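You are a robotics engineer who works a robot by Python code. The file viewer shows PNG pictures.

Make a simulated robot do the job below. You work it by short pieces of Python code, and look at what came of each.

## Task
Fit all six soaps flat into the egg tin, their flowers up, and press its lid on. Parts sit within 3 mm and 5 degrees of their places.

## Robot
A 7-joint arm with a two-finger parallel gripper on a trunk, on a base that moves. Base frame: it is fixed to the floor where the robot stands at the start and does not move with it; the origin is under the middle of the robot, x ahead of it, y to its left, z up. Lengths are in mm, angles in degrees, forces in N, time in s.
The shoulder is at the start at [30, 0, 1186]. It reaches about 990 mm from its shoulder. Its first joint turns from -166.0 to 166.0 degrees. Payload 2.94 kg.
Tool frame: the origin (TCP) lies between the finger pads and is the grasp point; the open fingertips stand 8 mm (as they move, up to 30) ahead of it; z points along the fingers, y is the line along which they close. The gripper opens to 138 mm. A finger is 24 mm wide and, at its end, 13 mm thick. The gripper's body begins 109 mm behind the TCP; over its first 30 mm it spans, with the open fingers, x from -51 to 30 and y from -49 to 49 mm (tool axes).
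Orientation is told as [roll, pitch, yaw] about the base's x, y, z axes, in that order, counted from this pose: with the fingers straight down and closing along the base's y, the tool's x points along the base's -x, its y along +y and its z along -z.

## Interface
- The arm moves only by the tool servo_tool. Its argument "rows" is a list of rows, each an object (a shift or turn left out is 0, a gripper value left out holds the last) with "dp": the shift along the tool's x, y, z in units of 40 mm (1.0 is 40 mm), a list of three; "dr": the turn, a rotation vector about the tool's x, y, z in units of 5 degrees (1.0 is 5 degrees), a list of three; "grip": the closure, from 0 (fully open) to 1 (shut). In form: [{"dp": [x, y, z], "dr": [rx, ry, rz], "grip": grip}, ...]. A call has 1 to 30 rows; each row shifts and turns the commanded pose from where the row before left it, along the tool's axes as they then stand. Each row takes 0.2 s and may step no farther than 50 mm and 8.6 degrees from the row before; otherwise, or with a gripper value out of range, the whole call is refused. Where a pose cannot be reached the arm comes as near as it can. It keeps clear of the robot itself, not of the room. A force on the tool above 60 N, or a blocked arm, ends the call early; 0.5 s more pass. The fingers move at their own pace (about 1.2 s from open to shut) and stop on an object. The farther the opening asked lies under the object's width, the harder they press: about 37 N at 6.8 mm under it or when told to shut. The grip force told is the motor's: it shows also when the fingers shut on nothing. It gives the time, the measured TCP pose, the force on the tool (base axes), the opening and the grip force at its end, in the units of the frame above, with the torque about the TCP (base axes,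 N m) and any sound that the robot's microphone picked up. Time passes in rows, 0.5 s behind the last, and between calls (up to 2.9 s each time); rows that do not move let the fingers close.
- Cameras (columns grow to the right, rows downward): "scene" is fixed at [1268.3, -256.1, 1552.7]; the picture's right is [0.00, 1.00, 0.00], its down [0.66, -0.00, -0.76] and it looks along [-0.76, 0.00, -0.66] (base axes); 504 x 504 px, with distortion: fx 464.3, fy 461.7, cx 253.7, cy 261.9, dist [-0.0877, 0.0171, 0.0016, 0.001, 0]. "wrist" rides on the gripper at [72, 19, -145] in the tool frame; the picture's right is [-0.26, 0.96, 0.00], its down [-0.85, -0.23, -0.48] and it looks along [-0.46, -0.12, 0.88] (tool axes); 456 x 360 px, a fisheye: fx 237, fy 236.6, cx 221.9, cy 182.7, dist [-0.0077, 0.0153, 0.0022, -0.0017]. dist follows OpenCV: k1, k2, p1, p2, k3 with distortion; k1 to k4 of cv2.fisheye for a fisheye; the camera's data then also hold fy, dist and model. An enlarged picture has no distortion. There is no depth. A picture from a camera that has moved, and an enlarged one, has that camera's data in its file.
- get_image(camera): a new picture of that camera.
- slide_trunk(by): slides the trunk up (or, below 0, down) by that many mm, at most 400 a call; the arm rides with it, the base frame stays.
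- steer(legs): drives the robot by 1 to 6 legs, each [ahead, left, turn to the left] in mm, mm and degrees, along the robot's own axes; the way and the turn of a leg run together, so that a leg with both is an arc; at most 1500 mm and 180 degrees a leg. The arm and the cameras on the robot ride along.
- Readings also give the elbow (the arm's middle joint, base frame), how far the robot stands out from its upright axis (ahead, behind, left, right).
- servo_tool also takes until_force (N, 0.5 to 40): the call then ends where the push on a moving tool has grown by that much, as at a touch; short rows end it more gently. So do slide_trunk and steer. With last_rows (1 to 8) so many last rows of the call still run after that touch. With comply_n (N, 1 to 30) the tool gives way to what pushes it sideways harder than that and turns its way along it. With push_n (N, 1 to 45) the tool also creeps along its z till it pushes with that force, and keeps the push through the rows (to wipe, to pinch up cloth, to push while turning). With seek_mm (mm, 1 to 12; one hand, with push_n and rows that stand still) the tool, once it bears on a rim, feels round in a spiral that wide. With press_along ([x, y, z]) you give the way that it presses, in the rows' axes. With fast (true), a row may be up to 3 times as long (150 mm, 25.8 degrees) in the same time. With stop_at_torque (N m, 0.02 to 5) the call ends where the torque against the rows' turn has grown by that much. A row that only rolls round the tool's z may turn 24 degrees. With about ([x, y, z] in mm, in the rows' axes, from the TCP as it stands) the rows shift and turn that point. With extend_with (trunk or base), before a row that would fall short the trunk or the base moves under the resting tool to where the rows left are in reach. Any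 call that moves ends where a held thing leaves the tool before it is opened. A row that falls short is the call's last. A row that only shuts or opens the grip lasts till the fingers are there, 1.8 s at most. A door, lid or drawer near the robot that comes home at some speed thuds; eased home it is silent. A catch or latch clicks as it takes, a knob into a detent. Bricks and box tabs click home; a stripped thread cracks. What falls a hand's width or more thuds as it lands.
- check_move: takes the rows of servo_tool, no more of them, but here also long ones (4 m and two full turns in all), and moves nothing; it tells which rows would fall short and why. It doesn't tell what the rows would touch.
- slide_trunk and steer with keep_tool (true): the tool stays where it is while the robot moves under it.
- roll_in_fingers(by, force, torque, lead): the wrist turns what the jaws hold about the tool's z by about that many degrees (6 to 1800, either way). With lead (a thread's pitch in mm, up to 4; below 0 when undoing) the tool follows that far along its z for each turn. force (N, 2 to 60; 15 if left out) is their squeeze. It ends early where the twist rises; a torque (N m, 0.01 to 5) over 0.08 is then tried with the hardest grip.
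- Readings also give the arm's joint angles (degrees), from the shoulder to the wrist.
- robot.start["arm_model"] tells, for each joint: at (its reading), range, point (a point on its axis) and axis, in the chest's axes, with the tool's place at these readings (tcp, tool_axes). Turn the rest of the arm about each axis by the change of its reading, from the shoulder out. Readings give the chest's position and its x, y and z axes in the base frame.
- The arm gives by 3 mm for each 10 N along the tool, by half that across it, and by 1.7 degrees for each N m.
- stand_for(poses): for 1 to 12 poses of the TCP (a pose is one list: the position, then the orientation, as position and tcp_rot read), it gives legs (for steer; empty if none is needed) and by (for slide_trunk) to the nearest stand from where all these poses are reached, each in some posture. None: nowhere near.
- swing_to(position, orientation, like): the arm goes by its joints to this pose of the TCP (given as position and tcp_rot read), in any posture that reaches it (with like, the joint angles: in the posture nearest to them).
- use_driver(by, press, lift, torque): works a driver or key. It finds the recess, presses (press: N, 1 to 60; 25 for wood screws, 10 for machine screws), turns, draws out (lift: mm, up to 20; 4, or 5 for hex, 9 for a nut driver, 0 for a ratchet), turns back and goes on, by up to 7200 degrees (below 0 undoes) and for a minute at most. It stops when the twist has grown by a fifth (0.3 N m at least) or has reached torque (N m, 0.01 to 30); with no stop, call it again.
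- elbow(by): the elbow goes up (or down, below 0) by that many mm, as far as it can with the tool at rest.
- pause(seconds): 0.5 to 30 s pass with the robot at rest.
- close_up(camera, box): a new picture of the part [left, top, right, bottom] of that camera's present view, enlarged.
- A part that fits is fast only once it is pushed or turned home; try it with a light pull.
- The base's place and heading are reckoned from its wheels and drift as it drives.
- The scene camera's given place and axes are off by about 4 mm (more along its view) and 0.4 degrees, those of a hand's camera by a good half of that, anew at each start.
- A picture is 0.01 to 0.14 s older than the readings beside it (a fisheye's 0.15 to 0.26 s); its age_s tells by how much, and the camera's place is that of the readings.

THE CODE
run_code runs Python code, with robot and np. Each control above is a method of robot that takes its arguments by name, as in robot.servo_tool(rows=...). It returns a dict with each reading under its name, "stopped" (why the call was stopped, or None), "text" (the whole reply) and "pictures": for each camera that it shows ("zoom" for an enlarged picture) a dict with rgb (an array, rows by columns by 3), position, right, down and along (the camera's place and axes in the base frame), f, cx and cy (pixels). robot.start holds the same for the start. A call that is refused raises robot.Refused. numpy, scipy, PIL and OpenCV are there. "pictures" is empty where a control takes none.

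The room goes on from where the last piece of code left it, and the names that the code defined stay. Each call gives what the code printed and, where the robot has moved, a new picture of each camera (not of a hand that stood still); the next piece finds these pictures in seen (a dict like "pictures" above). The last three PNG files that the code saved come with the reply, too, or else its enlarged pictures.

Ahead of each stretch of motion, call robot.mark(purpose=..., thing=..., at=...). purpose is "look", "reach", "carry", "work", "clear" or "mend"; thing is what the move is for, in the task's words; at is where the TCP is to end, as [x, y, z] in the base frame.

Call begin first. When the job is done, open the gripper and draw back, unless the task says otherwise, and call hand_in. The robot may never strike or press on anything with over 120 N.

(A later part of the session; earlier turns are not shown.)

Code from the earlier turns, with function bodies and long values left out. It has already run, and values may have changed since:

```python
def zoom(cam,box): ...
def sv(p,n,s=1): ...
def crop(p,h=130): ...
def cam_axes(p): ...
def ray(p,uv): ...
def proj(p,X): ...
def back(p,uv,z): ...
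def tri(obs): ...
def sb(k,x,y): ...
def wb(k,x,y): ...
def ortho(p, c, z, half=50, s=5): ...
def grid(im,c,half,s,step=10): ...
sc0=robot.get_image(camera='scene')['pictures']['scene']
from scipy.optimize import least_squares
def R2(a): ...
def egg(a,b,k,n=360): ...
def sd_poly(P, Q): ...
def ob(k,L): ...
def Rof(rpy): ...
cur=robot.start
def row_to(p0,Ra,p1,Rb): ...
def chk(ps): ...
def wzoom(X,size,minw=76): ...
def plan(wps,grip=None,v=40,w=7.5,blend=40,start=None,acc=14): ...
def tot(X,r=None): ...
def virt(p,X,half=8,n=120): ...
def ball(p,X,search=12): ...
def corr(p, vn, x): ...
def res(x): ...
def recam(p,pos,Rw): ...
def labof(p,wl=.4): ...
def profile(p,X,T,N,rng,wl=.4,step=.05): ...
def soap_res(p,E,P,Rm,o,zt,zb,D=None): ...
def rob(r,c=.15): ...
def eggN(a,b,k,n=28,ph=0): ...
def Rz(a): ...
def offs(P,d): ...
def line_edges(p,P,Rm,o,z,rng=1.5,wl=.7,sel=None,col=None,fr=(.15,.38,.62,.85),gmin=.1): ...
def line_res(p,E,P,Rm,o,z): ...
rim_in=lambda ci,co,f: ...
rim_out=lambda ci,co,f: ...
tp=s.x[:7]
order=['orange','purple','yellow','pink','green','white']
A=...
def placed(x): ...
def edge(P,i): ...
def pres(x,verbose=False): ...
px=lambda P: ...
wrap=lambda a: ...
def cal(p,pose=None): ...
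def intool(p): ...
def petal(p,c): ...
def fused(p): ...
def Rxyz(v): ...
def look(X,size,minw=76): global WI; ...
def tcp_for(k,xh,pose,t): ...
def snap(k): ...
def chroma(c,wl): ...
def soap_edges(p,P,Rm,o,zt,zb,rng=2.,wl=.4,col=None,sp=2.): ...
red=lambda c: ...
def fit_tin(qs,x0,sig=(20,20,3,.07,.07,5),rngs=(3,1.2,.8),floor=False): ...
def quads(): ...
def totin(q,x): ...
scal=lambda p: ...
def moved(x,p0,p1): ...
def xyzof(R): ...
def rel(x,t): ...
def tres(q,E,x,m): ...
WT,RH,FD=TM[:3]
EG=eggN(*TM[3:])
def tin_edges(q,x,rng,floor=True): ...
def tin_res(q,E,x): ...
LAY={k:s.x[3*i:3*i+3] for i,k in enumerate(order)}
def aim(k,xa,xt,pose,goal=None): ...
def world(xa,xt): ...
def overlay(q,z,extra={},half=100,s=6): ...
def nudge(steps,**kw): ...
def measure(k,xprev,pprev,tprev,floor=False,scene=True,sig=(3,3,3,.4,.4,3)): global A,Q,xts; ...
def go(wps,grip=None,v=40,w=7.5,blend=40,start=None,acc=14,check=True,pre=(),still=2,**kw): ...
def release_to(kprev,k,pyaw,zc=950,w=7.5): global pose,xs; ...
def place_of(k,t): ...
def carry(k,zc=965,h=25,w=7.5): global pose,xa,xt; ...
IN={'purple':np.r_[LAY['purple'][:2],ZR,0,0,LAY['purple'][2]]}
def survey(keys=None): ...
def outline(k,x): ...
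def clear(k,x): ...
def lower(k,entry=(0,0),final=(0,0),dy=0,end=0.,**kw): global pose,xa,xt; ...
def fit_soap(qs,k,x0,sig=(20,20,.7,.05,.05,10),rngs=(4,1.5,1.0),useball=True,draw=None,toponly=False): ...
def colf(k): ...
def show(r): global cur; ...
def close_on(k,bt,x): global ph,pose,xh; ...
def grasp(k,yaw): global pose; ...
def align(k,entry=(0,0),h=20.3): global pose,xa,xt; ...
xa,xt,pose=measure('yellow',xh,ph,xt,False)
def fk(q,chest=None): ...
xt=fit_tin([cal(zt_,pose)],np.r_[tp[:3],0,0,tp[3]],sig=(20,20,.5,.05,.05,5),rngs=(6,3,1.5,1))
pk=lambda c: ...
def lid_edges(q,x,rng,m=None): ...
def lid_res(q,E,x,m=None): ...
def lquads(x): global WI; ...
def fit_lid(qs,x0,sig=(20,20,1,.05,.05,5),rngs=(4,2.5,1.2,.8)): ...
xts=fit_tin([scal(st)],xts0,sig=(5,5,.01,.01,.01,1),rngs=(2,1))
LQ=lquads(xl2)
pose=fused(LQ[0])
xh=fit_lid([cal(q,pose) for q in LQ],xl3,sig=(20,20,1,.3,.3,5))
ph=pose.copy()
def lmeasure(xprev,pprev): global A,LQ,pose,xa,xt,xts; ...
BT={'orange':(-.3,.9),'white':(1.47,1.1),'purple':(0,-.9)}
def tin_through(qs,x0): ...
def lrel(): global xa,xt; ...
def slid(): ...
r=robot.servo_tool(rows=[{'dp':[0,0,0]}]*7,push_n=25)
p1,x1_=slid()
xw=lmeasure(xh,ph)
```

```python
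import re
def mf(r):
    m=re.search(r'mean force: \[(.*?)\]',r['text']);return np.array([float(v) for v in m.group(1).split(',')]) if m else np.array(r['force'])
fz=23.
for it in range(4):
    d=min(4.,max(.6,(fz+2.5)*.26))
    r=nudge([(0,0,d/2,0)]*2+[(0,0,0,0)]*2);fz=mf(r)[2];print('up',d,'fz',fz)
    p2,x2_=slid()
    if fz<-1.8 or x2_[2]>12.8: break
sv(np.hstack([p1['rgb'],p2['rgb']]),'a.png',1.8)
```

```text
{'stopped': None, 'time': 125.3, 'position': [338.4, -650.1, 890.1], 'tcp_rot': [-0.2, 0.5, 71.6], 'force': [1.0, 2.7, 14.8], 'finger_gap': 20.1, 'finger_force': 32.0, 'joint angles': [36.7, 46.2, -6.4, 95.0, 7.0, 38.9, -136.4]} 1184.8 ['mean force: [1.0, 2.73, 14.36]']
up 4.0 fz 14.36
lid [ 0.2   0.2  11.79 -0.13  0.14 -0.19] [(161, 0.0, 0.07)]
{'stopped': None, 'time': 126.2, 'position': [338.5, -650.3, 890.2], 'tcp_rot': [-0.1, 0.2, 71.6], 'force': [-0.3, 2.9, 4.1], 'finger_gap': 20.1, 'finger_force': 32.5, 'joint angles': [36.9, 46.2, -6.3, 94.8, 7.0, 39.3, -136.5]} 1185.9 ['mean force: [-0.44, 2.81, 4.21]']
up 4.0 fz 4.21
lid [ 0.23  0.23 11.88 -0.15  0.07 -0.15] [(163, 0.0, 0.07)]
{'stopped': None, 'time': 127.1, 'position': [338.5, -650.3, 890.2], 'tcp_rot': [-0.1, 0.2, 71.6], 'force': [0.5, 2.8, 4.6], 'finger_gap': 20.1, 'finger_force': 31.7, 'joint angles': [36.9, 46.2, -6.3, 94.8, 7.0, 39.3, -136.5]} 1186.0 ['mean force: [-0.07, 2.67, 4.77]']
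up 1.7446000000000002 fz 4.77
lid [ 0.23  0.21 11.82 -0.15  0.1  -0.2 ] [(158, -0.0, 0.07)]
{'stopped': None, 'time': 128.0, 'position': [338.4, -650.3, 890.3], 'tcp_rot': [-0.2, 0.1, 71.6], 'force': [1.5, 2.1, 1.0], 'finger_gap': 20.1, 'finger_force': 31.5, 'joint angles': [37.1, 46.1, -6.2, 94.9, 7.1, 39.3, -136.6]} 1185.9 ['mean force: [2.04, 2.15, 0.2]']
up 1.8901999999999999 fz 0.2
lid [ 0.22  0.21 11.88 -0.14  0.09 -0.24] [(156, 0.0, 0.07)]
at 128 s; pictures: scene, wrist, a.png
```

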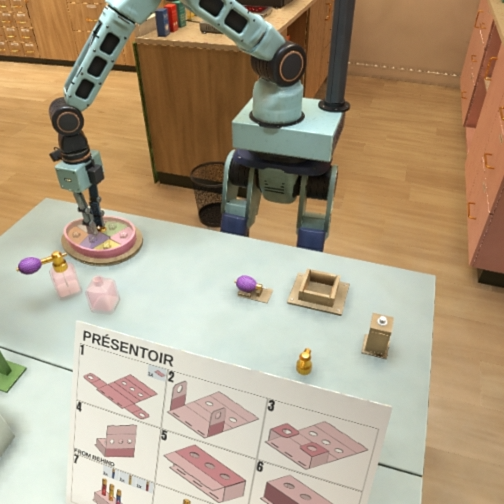

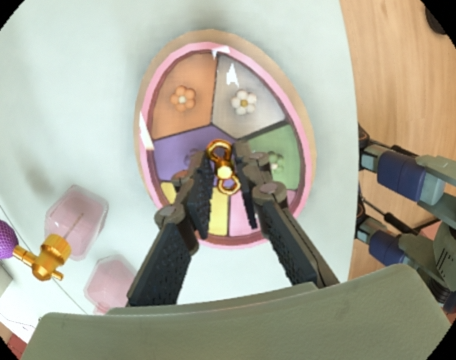

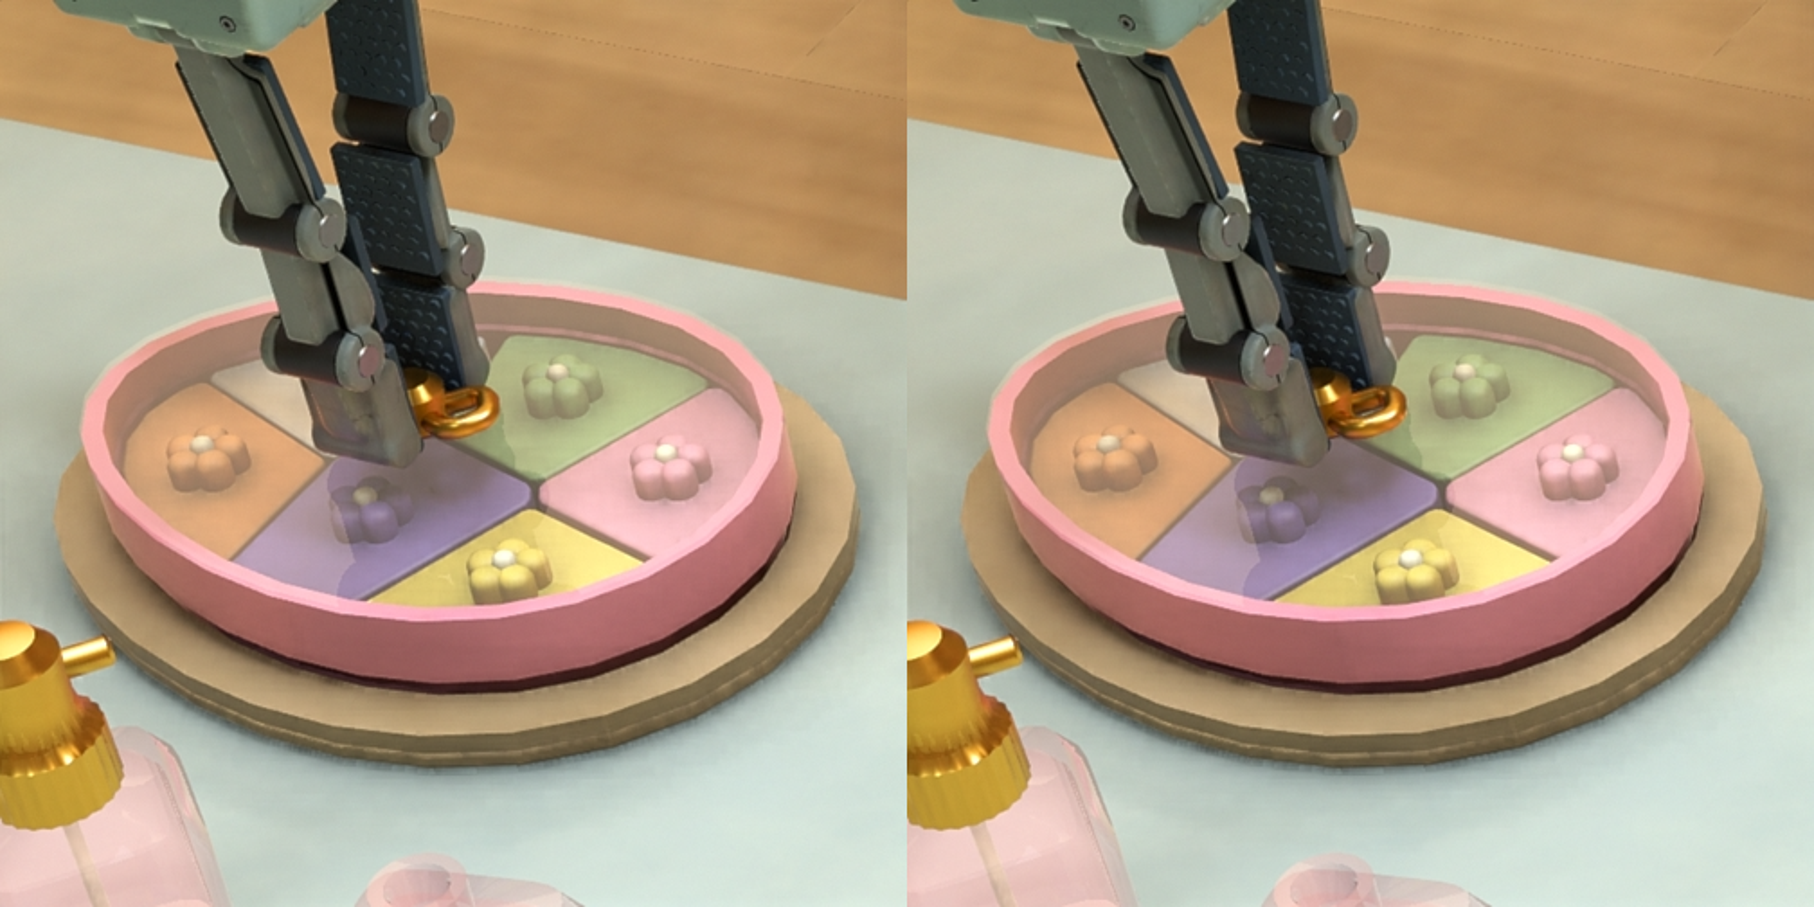

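```python
r=nudge([(0,0,1,0)]*2+[(0,0,0,0)]*2);print(mf(r))
p3,x3_=slid()
for p in [p2,p3]:
    q=totin(scal(p),xts)
    print([proj(q,q['position']+1000*ball(q,IN[k][:3],5)[0])[0] for k in ['orange','yellow','pink','green']])
sv(np.hstack([p2['rgb'],p3['rgb']]),'a.png',1.8)
```

```text
{'stopped': None, 'time': 128.9, 'position': [338.6, -651.6, 888.6], 'tcp_rot': [0.0, -0.2, 71.5], 'force': [2.0, 1.9, -4.1], 'finger_gap': 20.1, 'finger_force': 31.1, 'joint angles': [37.2, 46.1, -6.1, 94.7, 7.1, 39.7, -136.7]} 1185.7 ['mean force: [2.04, 1.77, -3.78]']
[ 2.04  1.77 -3.78]
lid [ 0.23  0.22 12.33 -0.22  0.32 -0.28] [(154, -0.01, 0.07)]
[array([111.53, 246.72]), array([279.23, 310.62]), array([369.51, 251.7 ]), array([309.12, 206.82])]
[array([111.47, 246.34]), array([278.95, 309.62]), array([369.19, 250.61]), array([309.04, 206.07])]
at 129 s; pictures: scene, wrist, a.png
```

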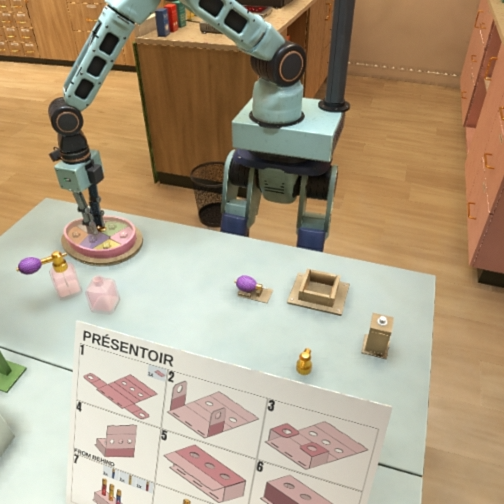

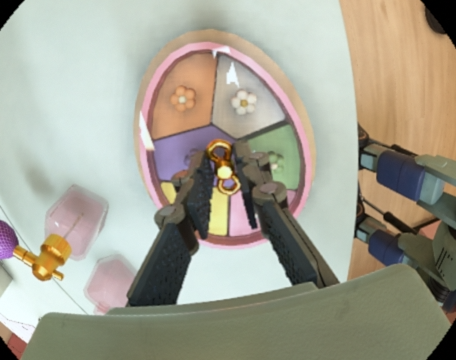

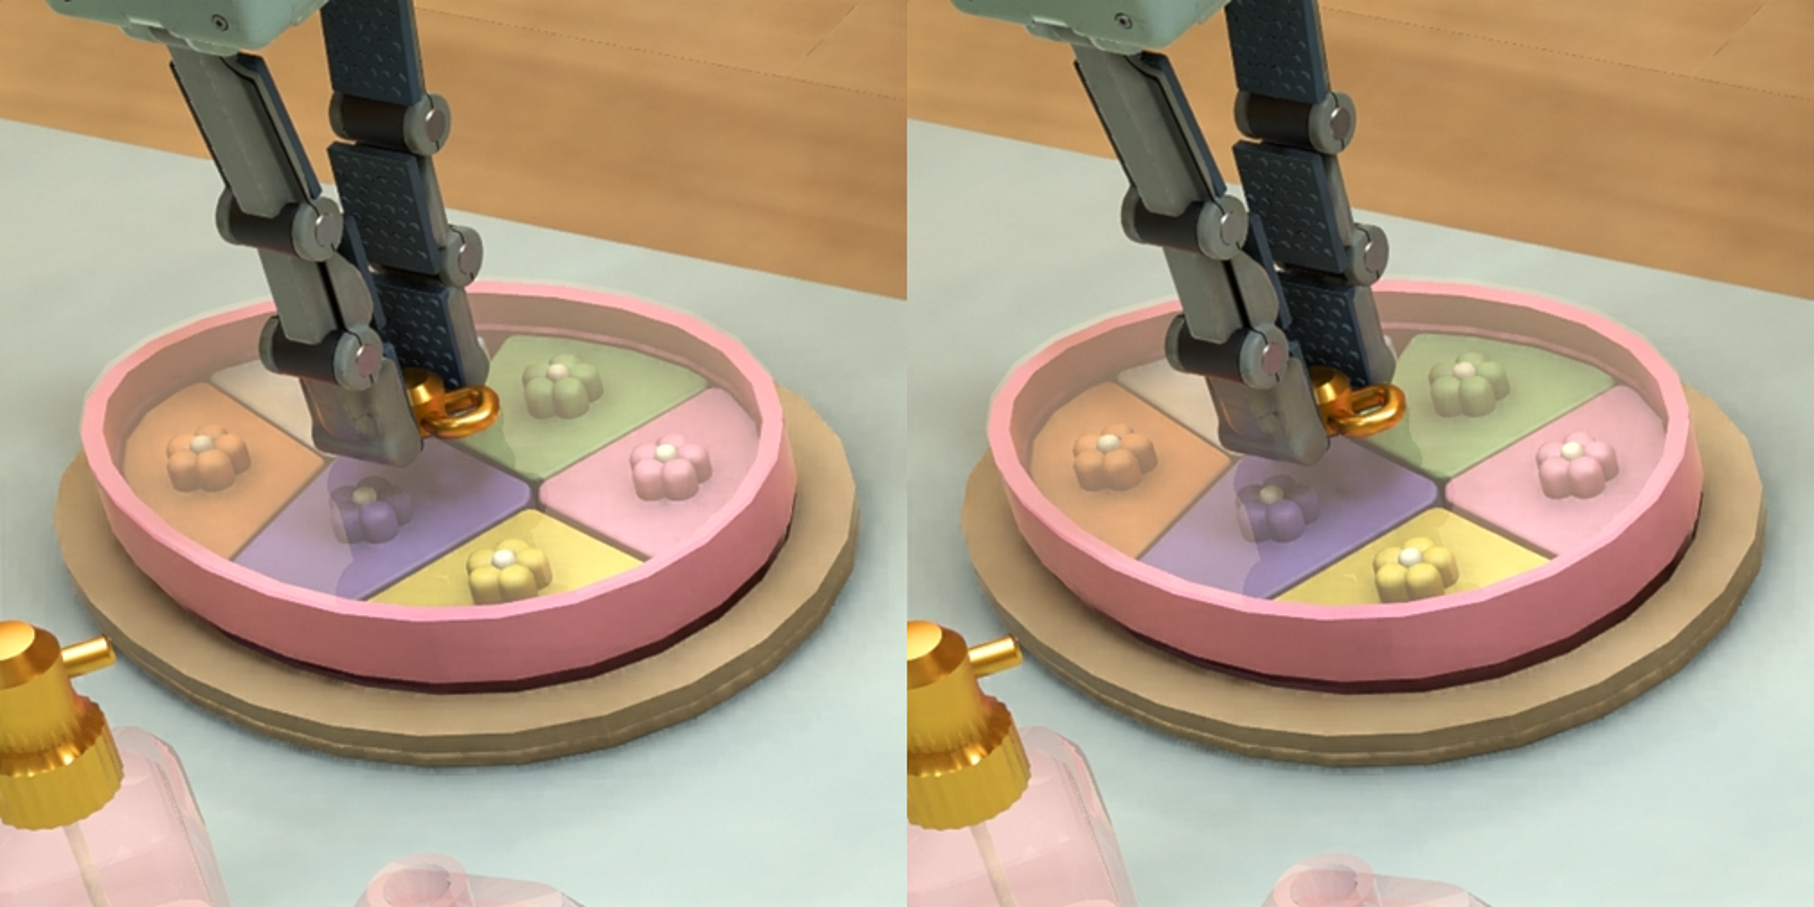

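```python
robot.mark(purpose='clear',thing='lid',at=[320.,-610.,1040.])
show(robot.servo_tool(rows=[{'dp':[0,0,1.1/40]},{'dp':[0,0,1.1/40]},{'grip':.72}]))
P=np.array(cur['position'])
rows=plan([[P[0],P[1],960,71.5],[320,-610,1040,71.5]],v=30,acc=8,blend=30)
for r_ in rows[3:]: r_['grip']=0.
show(robot.servo_tool(rows=rows+[{'dp':[0,0,0]}]*2))
p4,x4_=slid()
WI=robot.get_image(camera='wrist')['pictures']['wrist']
LQ=lquads(np.r_[tp[:2],tp[2]+12,0,0,tp[3]]);pose=fused(LQ[0])
xw=fit_lid([cal(q,pose) for q in LQ],np.r_[tp[:2],tp[2]+11.8,0,0,tp[3]],sig=(9,9,1.5,.07,.07,2))
xt=xw-[0,0,11.8,0,0,0];qs_=totin(totin(scal(p4),xts),np.r_[x4_[:2],0,0,0,x4_[5]])
for k in order:
    qw=totin(cal(wzoom(world(IN[k],xt)[:3]-[0,0,5],60,50),pose),xt)
    d1,r1,_=ball(qw,IN[k][:3],4);d2,r2,_=ball(qs_,IN[k][:3],4)
    X,er=tri([(qw,proj(qw,qw['position']+200*d1)[0]),(qs_,proj(qs_,qs_['position']+1000*d2)[0])]);print(k,X[:2]-LAY[k][:2],round(X[2],2),er)
sv(overlay(totin(cal(wzoom(xw[:3],220),pose),xt),-1.5),'a.png');sv(p4,'b.png',1.8)
fin=robot.get_image(camera='scene')['pictures']['scene'];sv(np.vstack([sc0['rgb'][190:440],fin['rgb'][190:440]]),'c.png',2)
```

```text
{'stopped': None, 'time': 130.0, 'position': [337.4, -651.9, 890.5], 'tcp_rot': [0.0, -0.2, 71.5], 'force': [0.0, 0.3, -0.1], 'finger_gap': 39.2, 'finger_force': 0.0, 'joint angles': [37.4, 46.4, -6.1, 94.5, 7.0, 39.6, -136.7]} 1185.8 []
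{'stopped': None, 'time': 132.3, 'position': [322.5, -609.6, 1040.3], 'tcp_rot': [0.3, 0.3, 71.4], 'force': [-0.2, 0.2, 0.6], 'finger_gap': 137.8, 'finger_force': 0.1, 'joint angles': [34.8, 25.7, -7.1, 101.5, 3.3, 53.0, -132.8]} 1185.7 ['mean force: [-0.04, 0.41, -0.07]']
lid [ 0.22  0.23 11.97 -0.14 -0.   -0.11] [(176, 0.0, 0.06)]
lid [ 338.53 -650.25  861.45    0.01    0.   -108.23] [(85, 0.0, 0.05), (77, 0.06, 0.06), (68, -0.05, 0.05), (95, 0.0, 0.05)]
orange [-0.21  0.63] 7.7 [0.03, 0.03]
purple [ 0.18 -1.14] 7.67 [0.03, 0.03]
yellow [0.36 0.1 ] 7.61 [0.01, 0.01]
pink [-0.27 -0.63] 7.78 [0.03, 0.03]
green [-1.27 -0.82] 7.8 [0.02, 0.02]
white [1.4  0.89] 7.45 [0.01, 0.01]
at 132 s; pictures: scene, wrist, a.png, b.png, c.png
```

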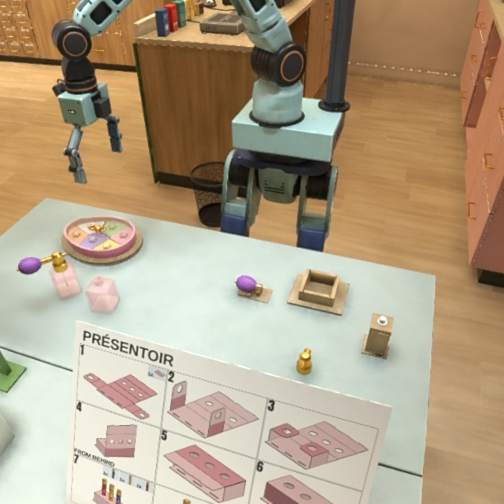

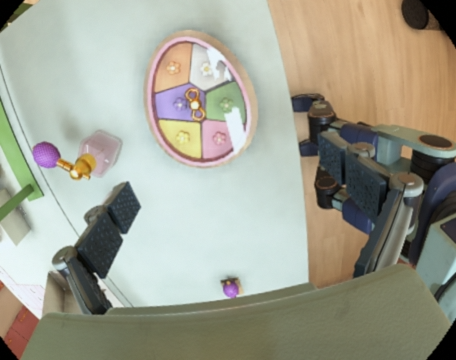

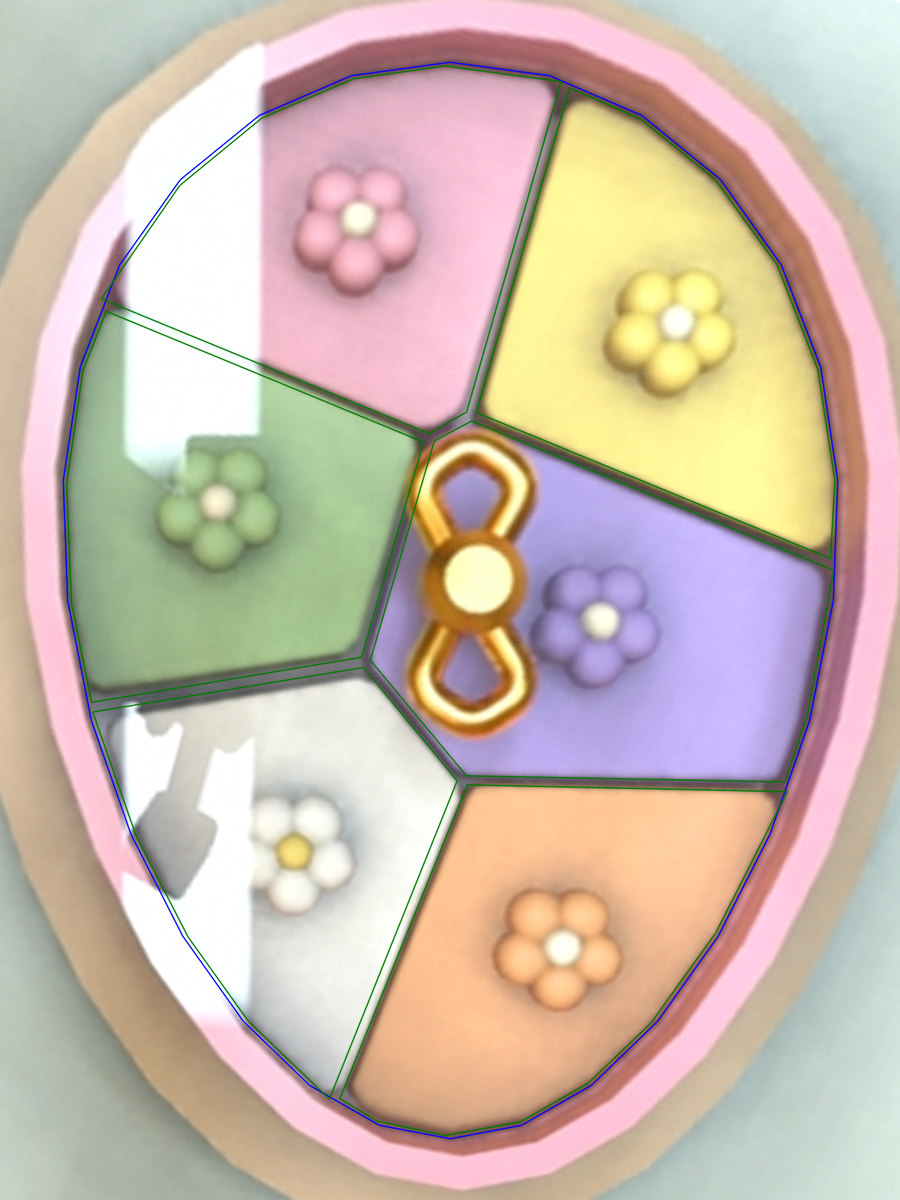

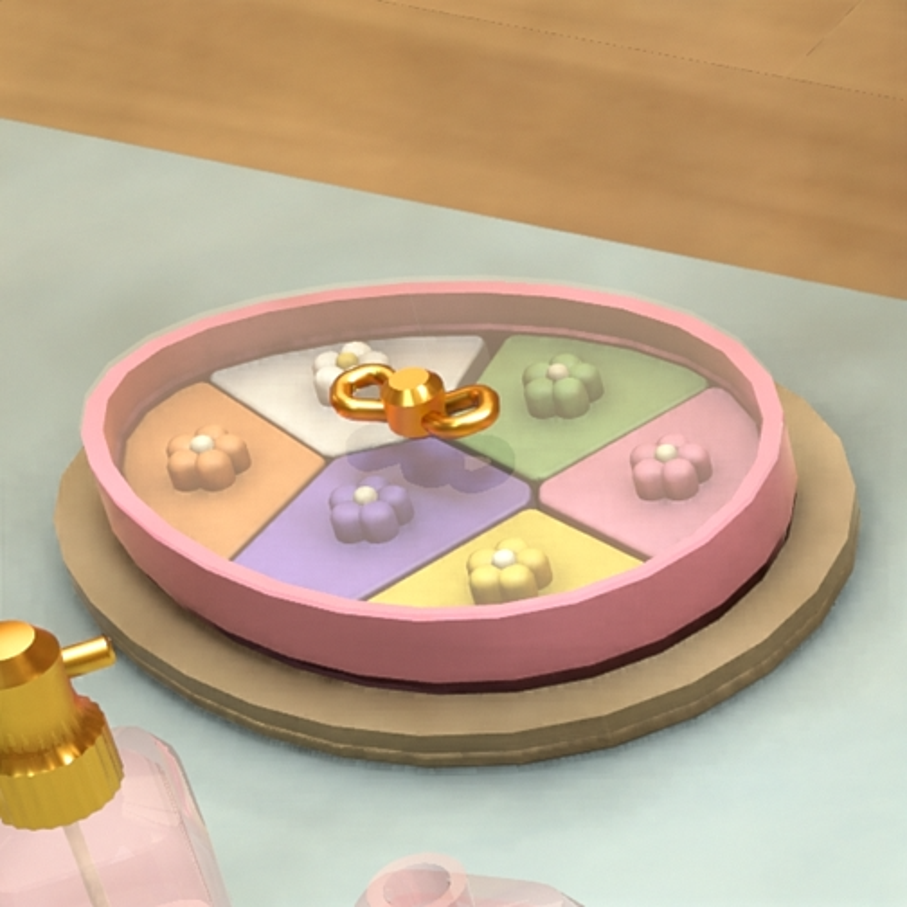

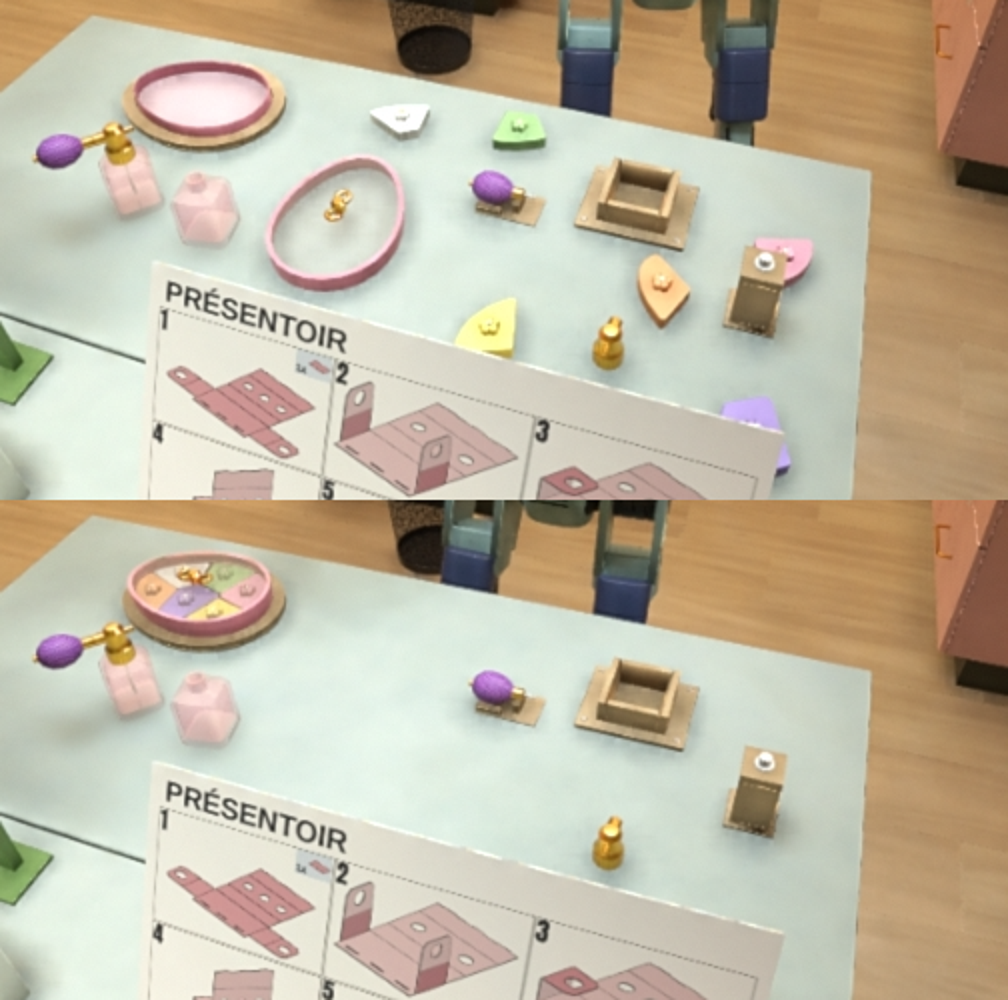

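Request:
hand_in()

```text
Handed in.
```

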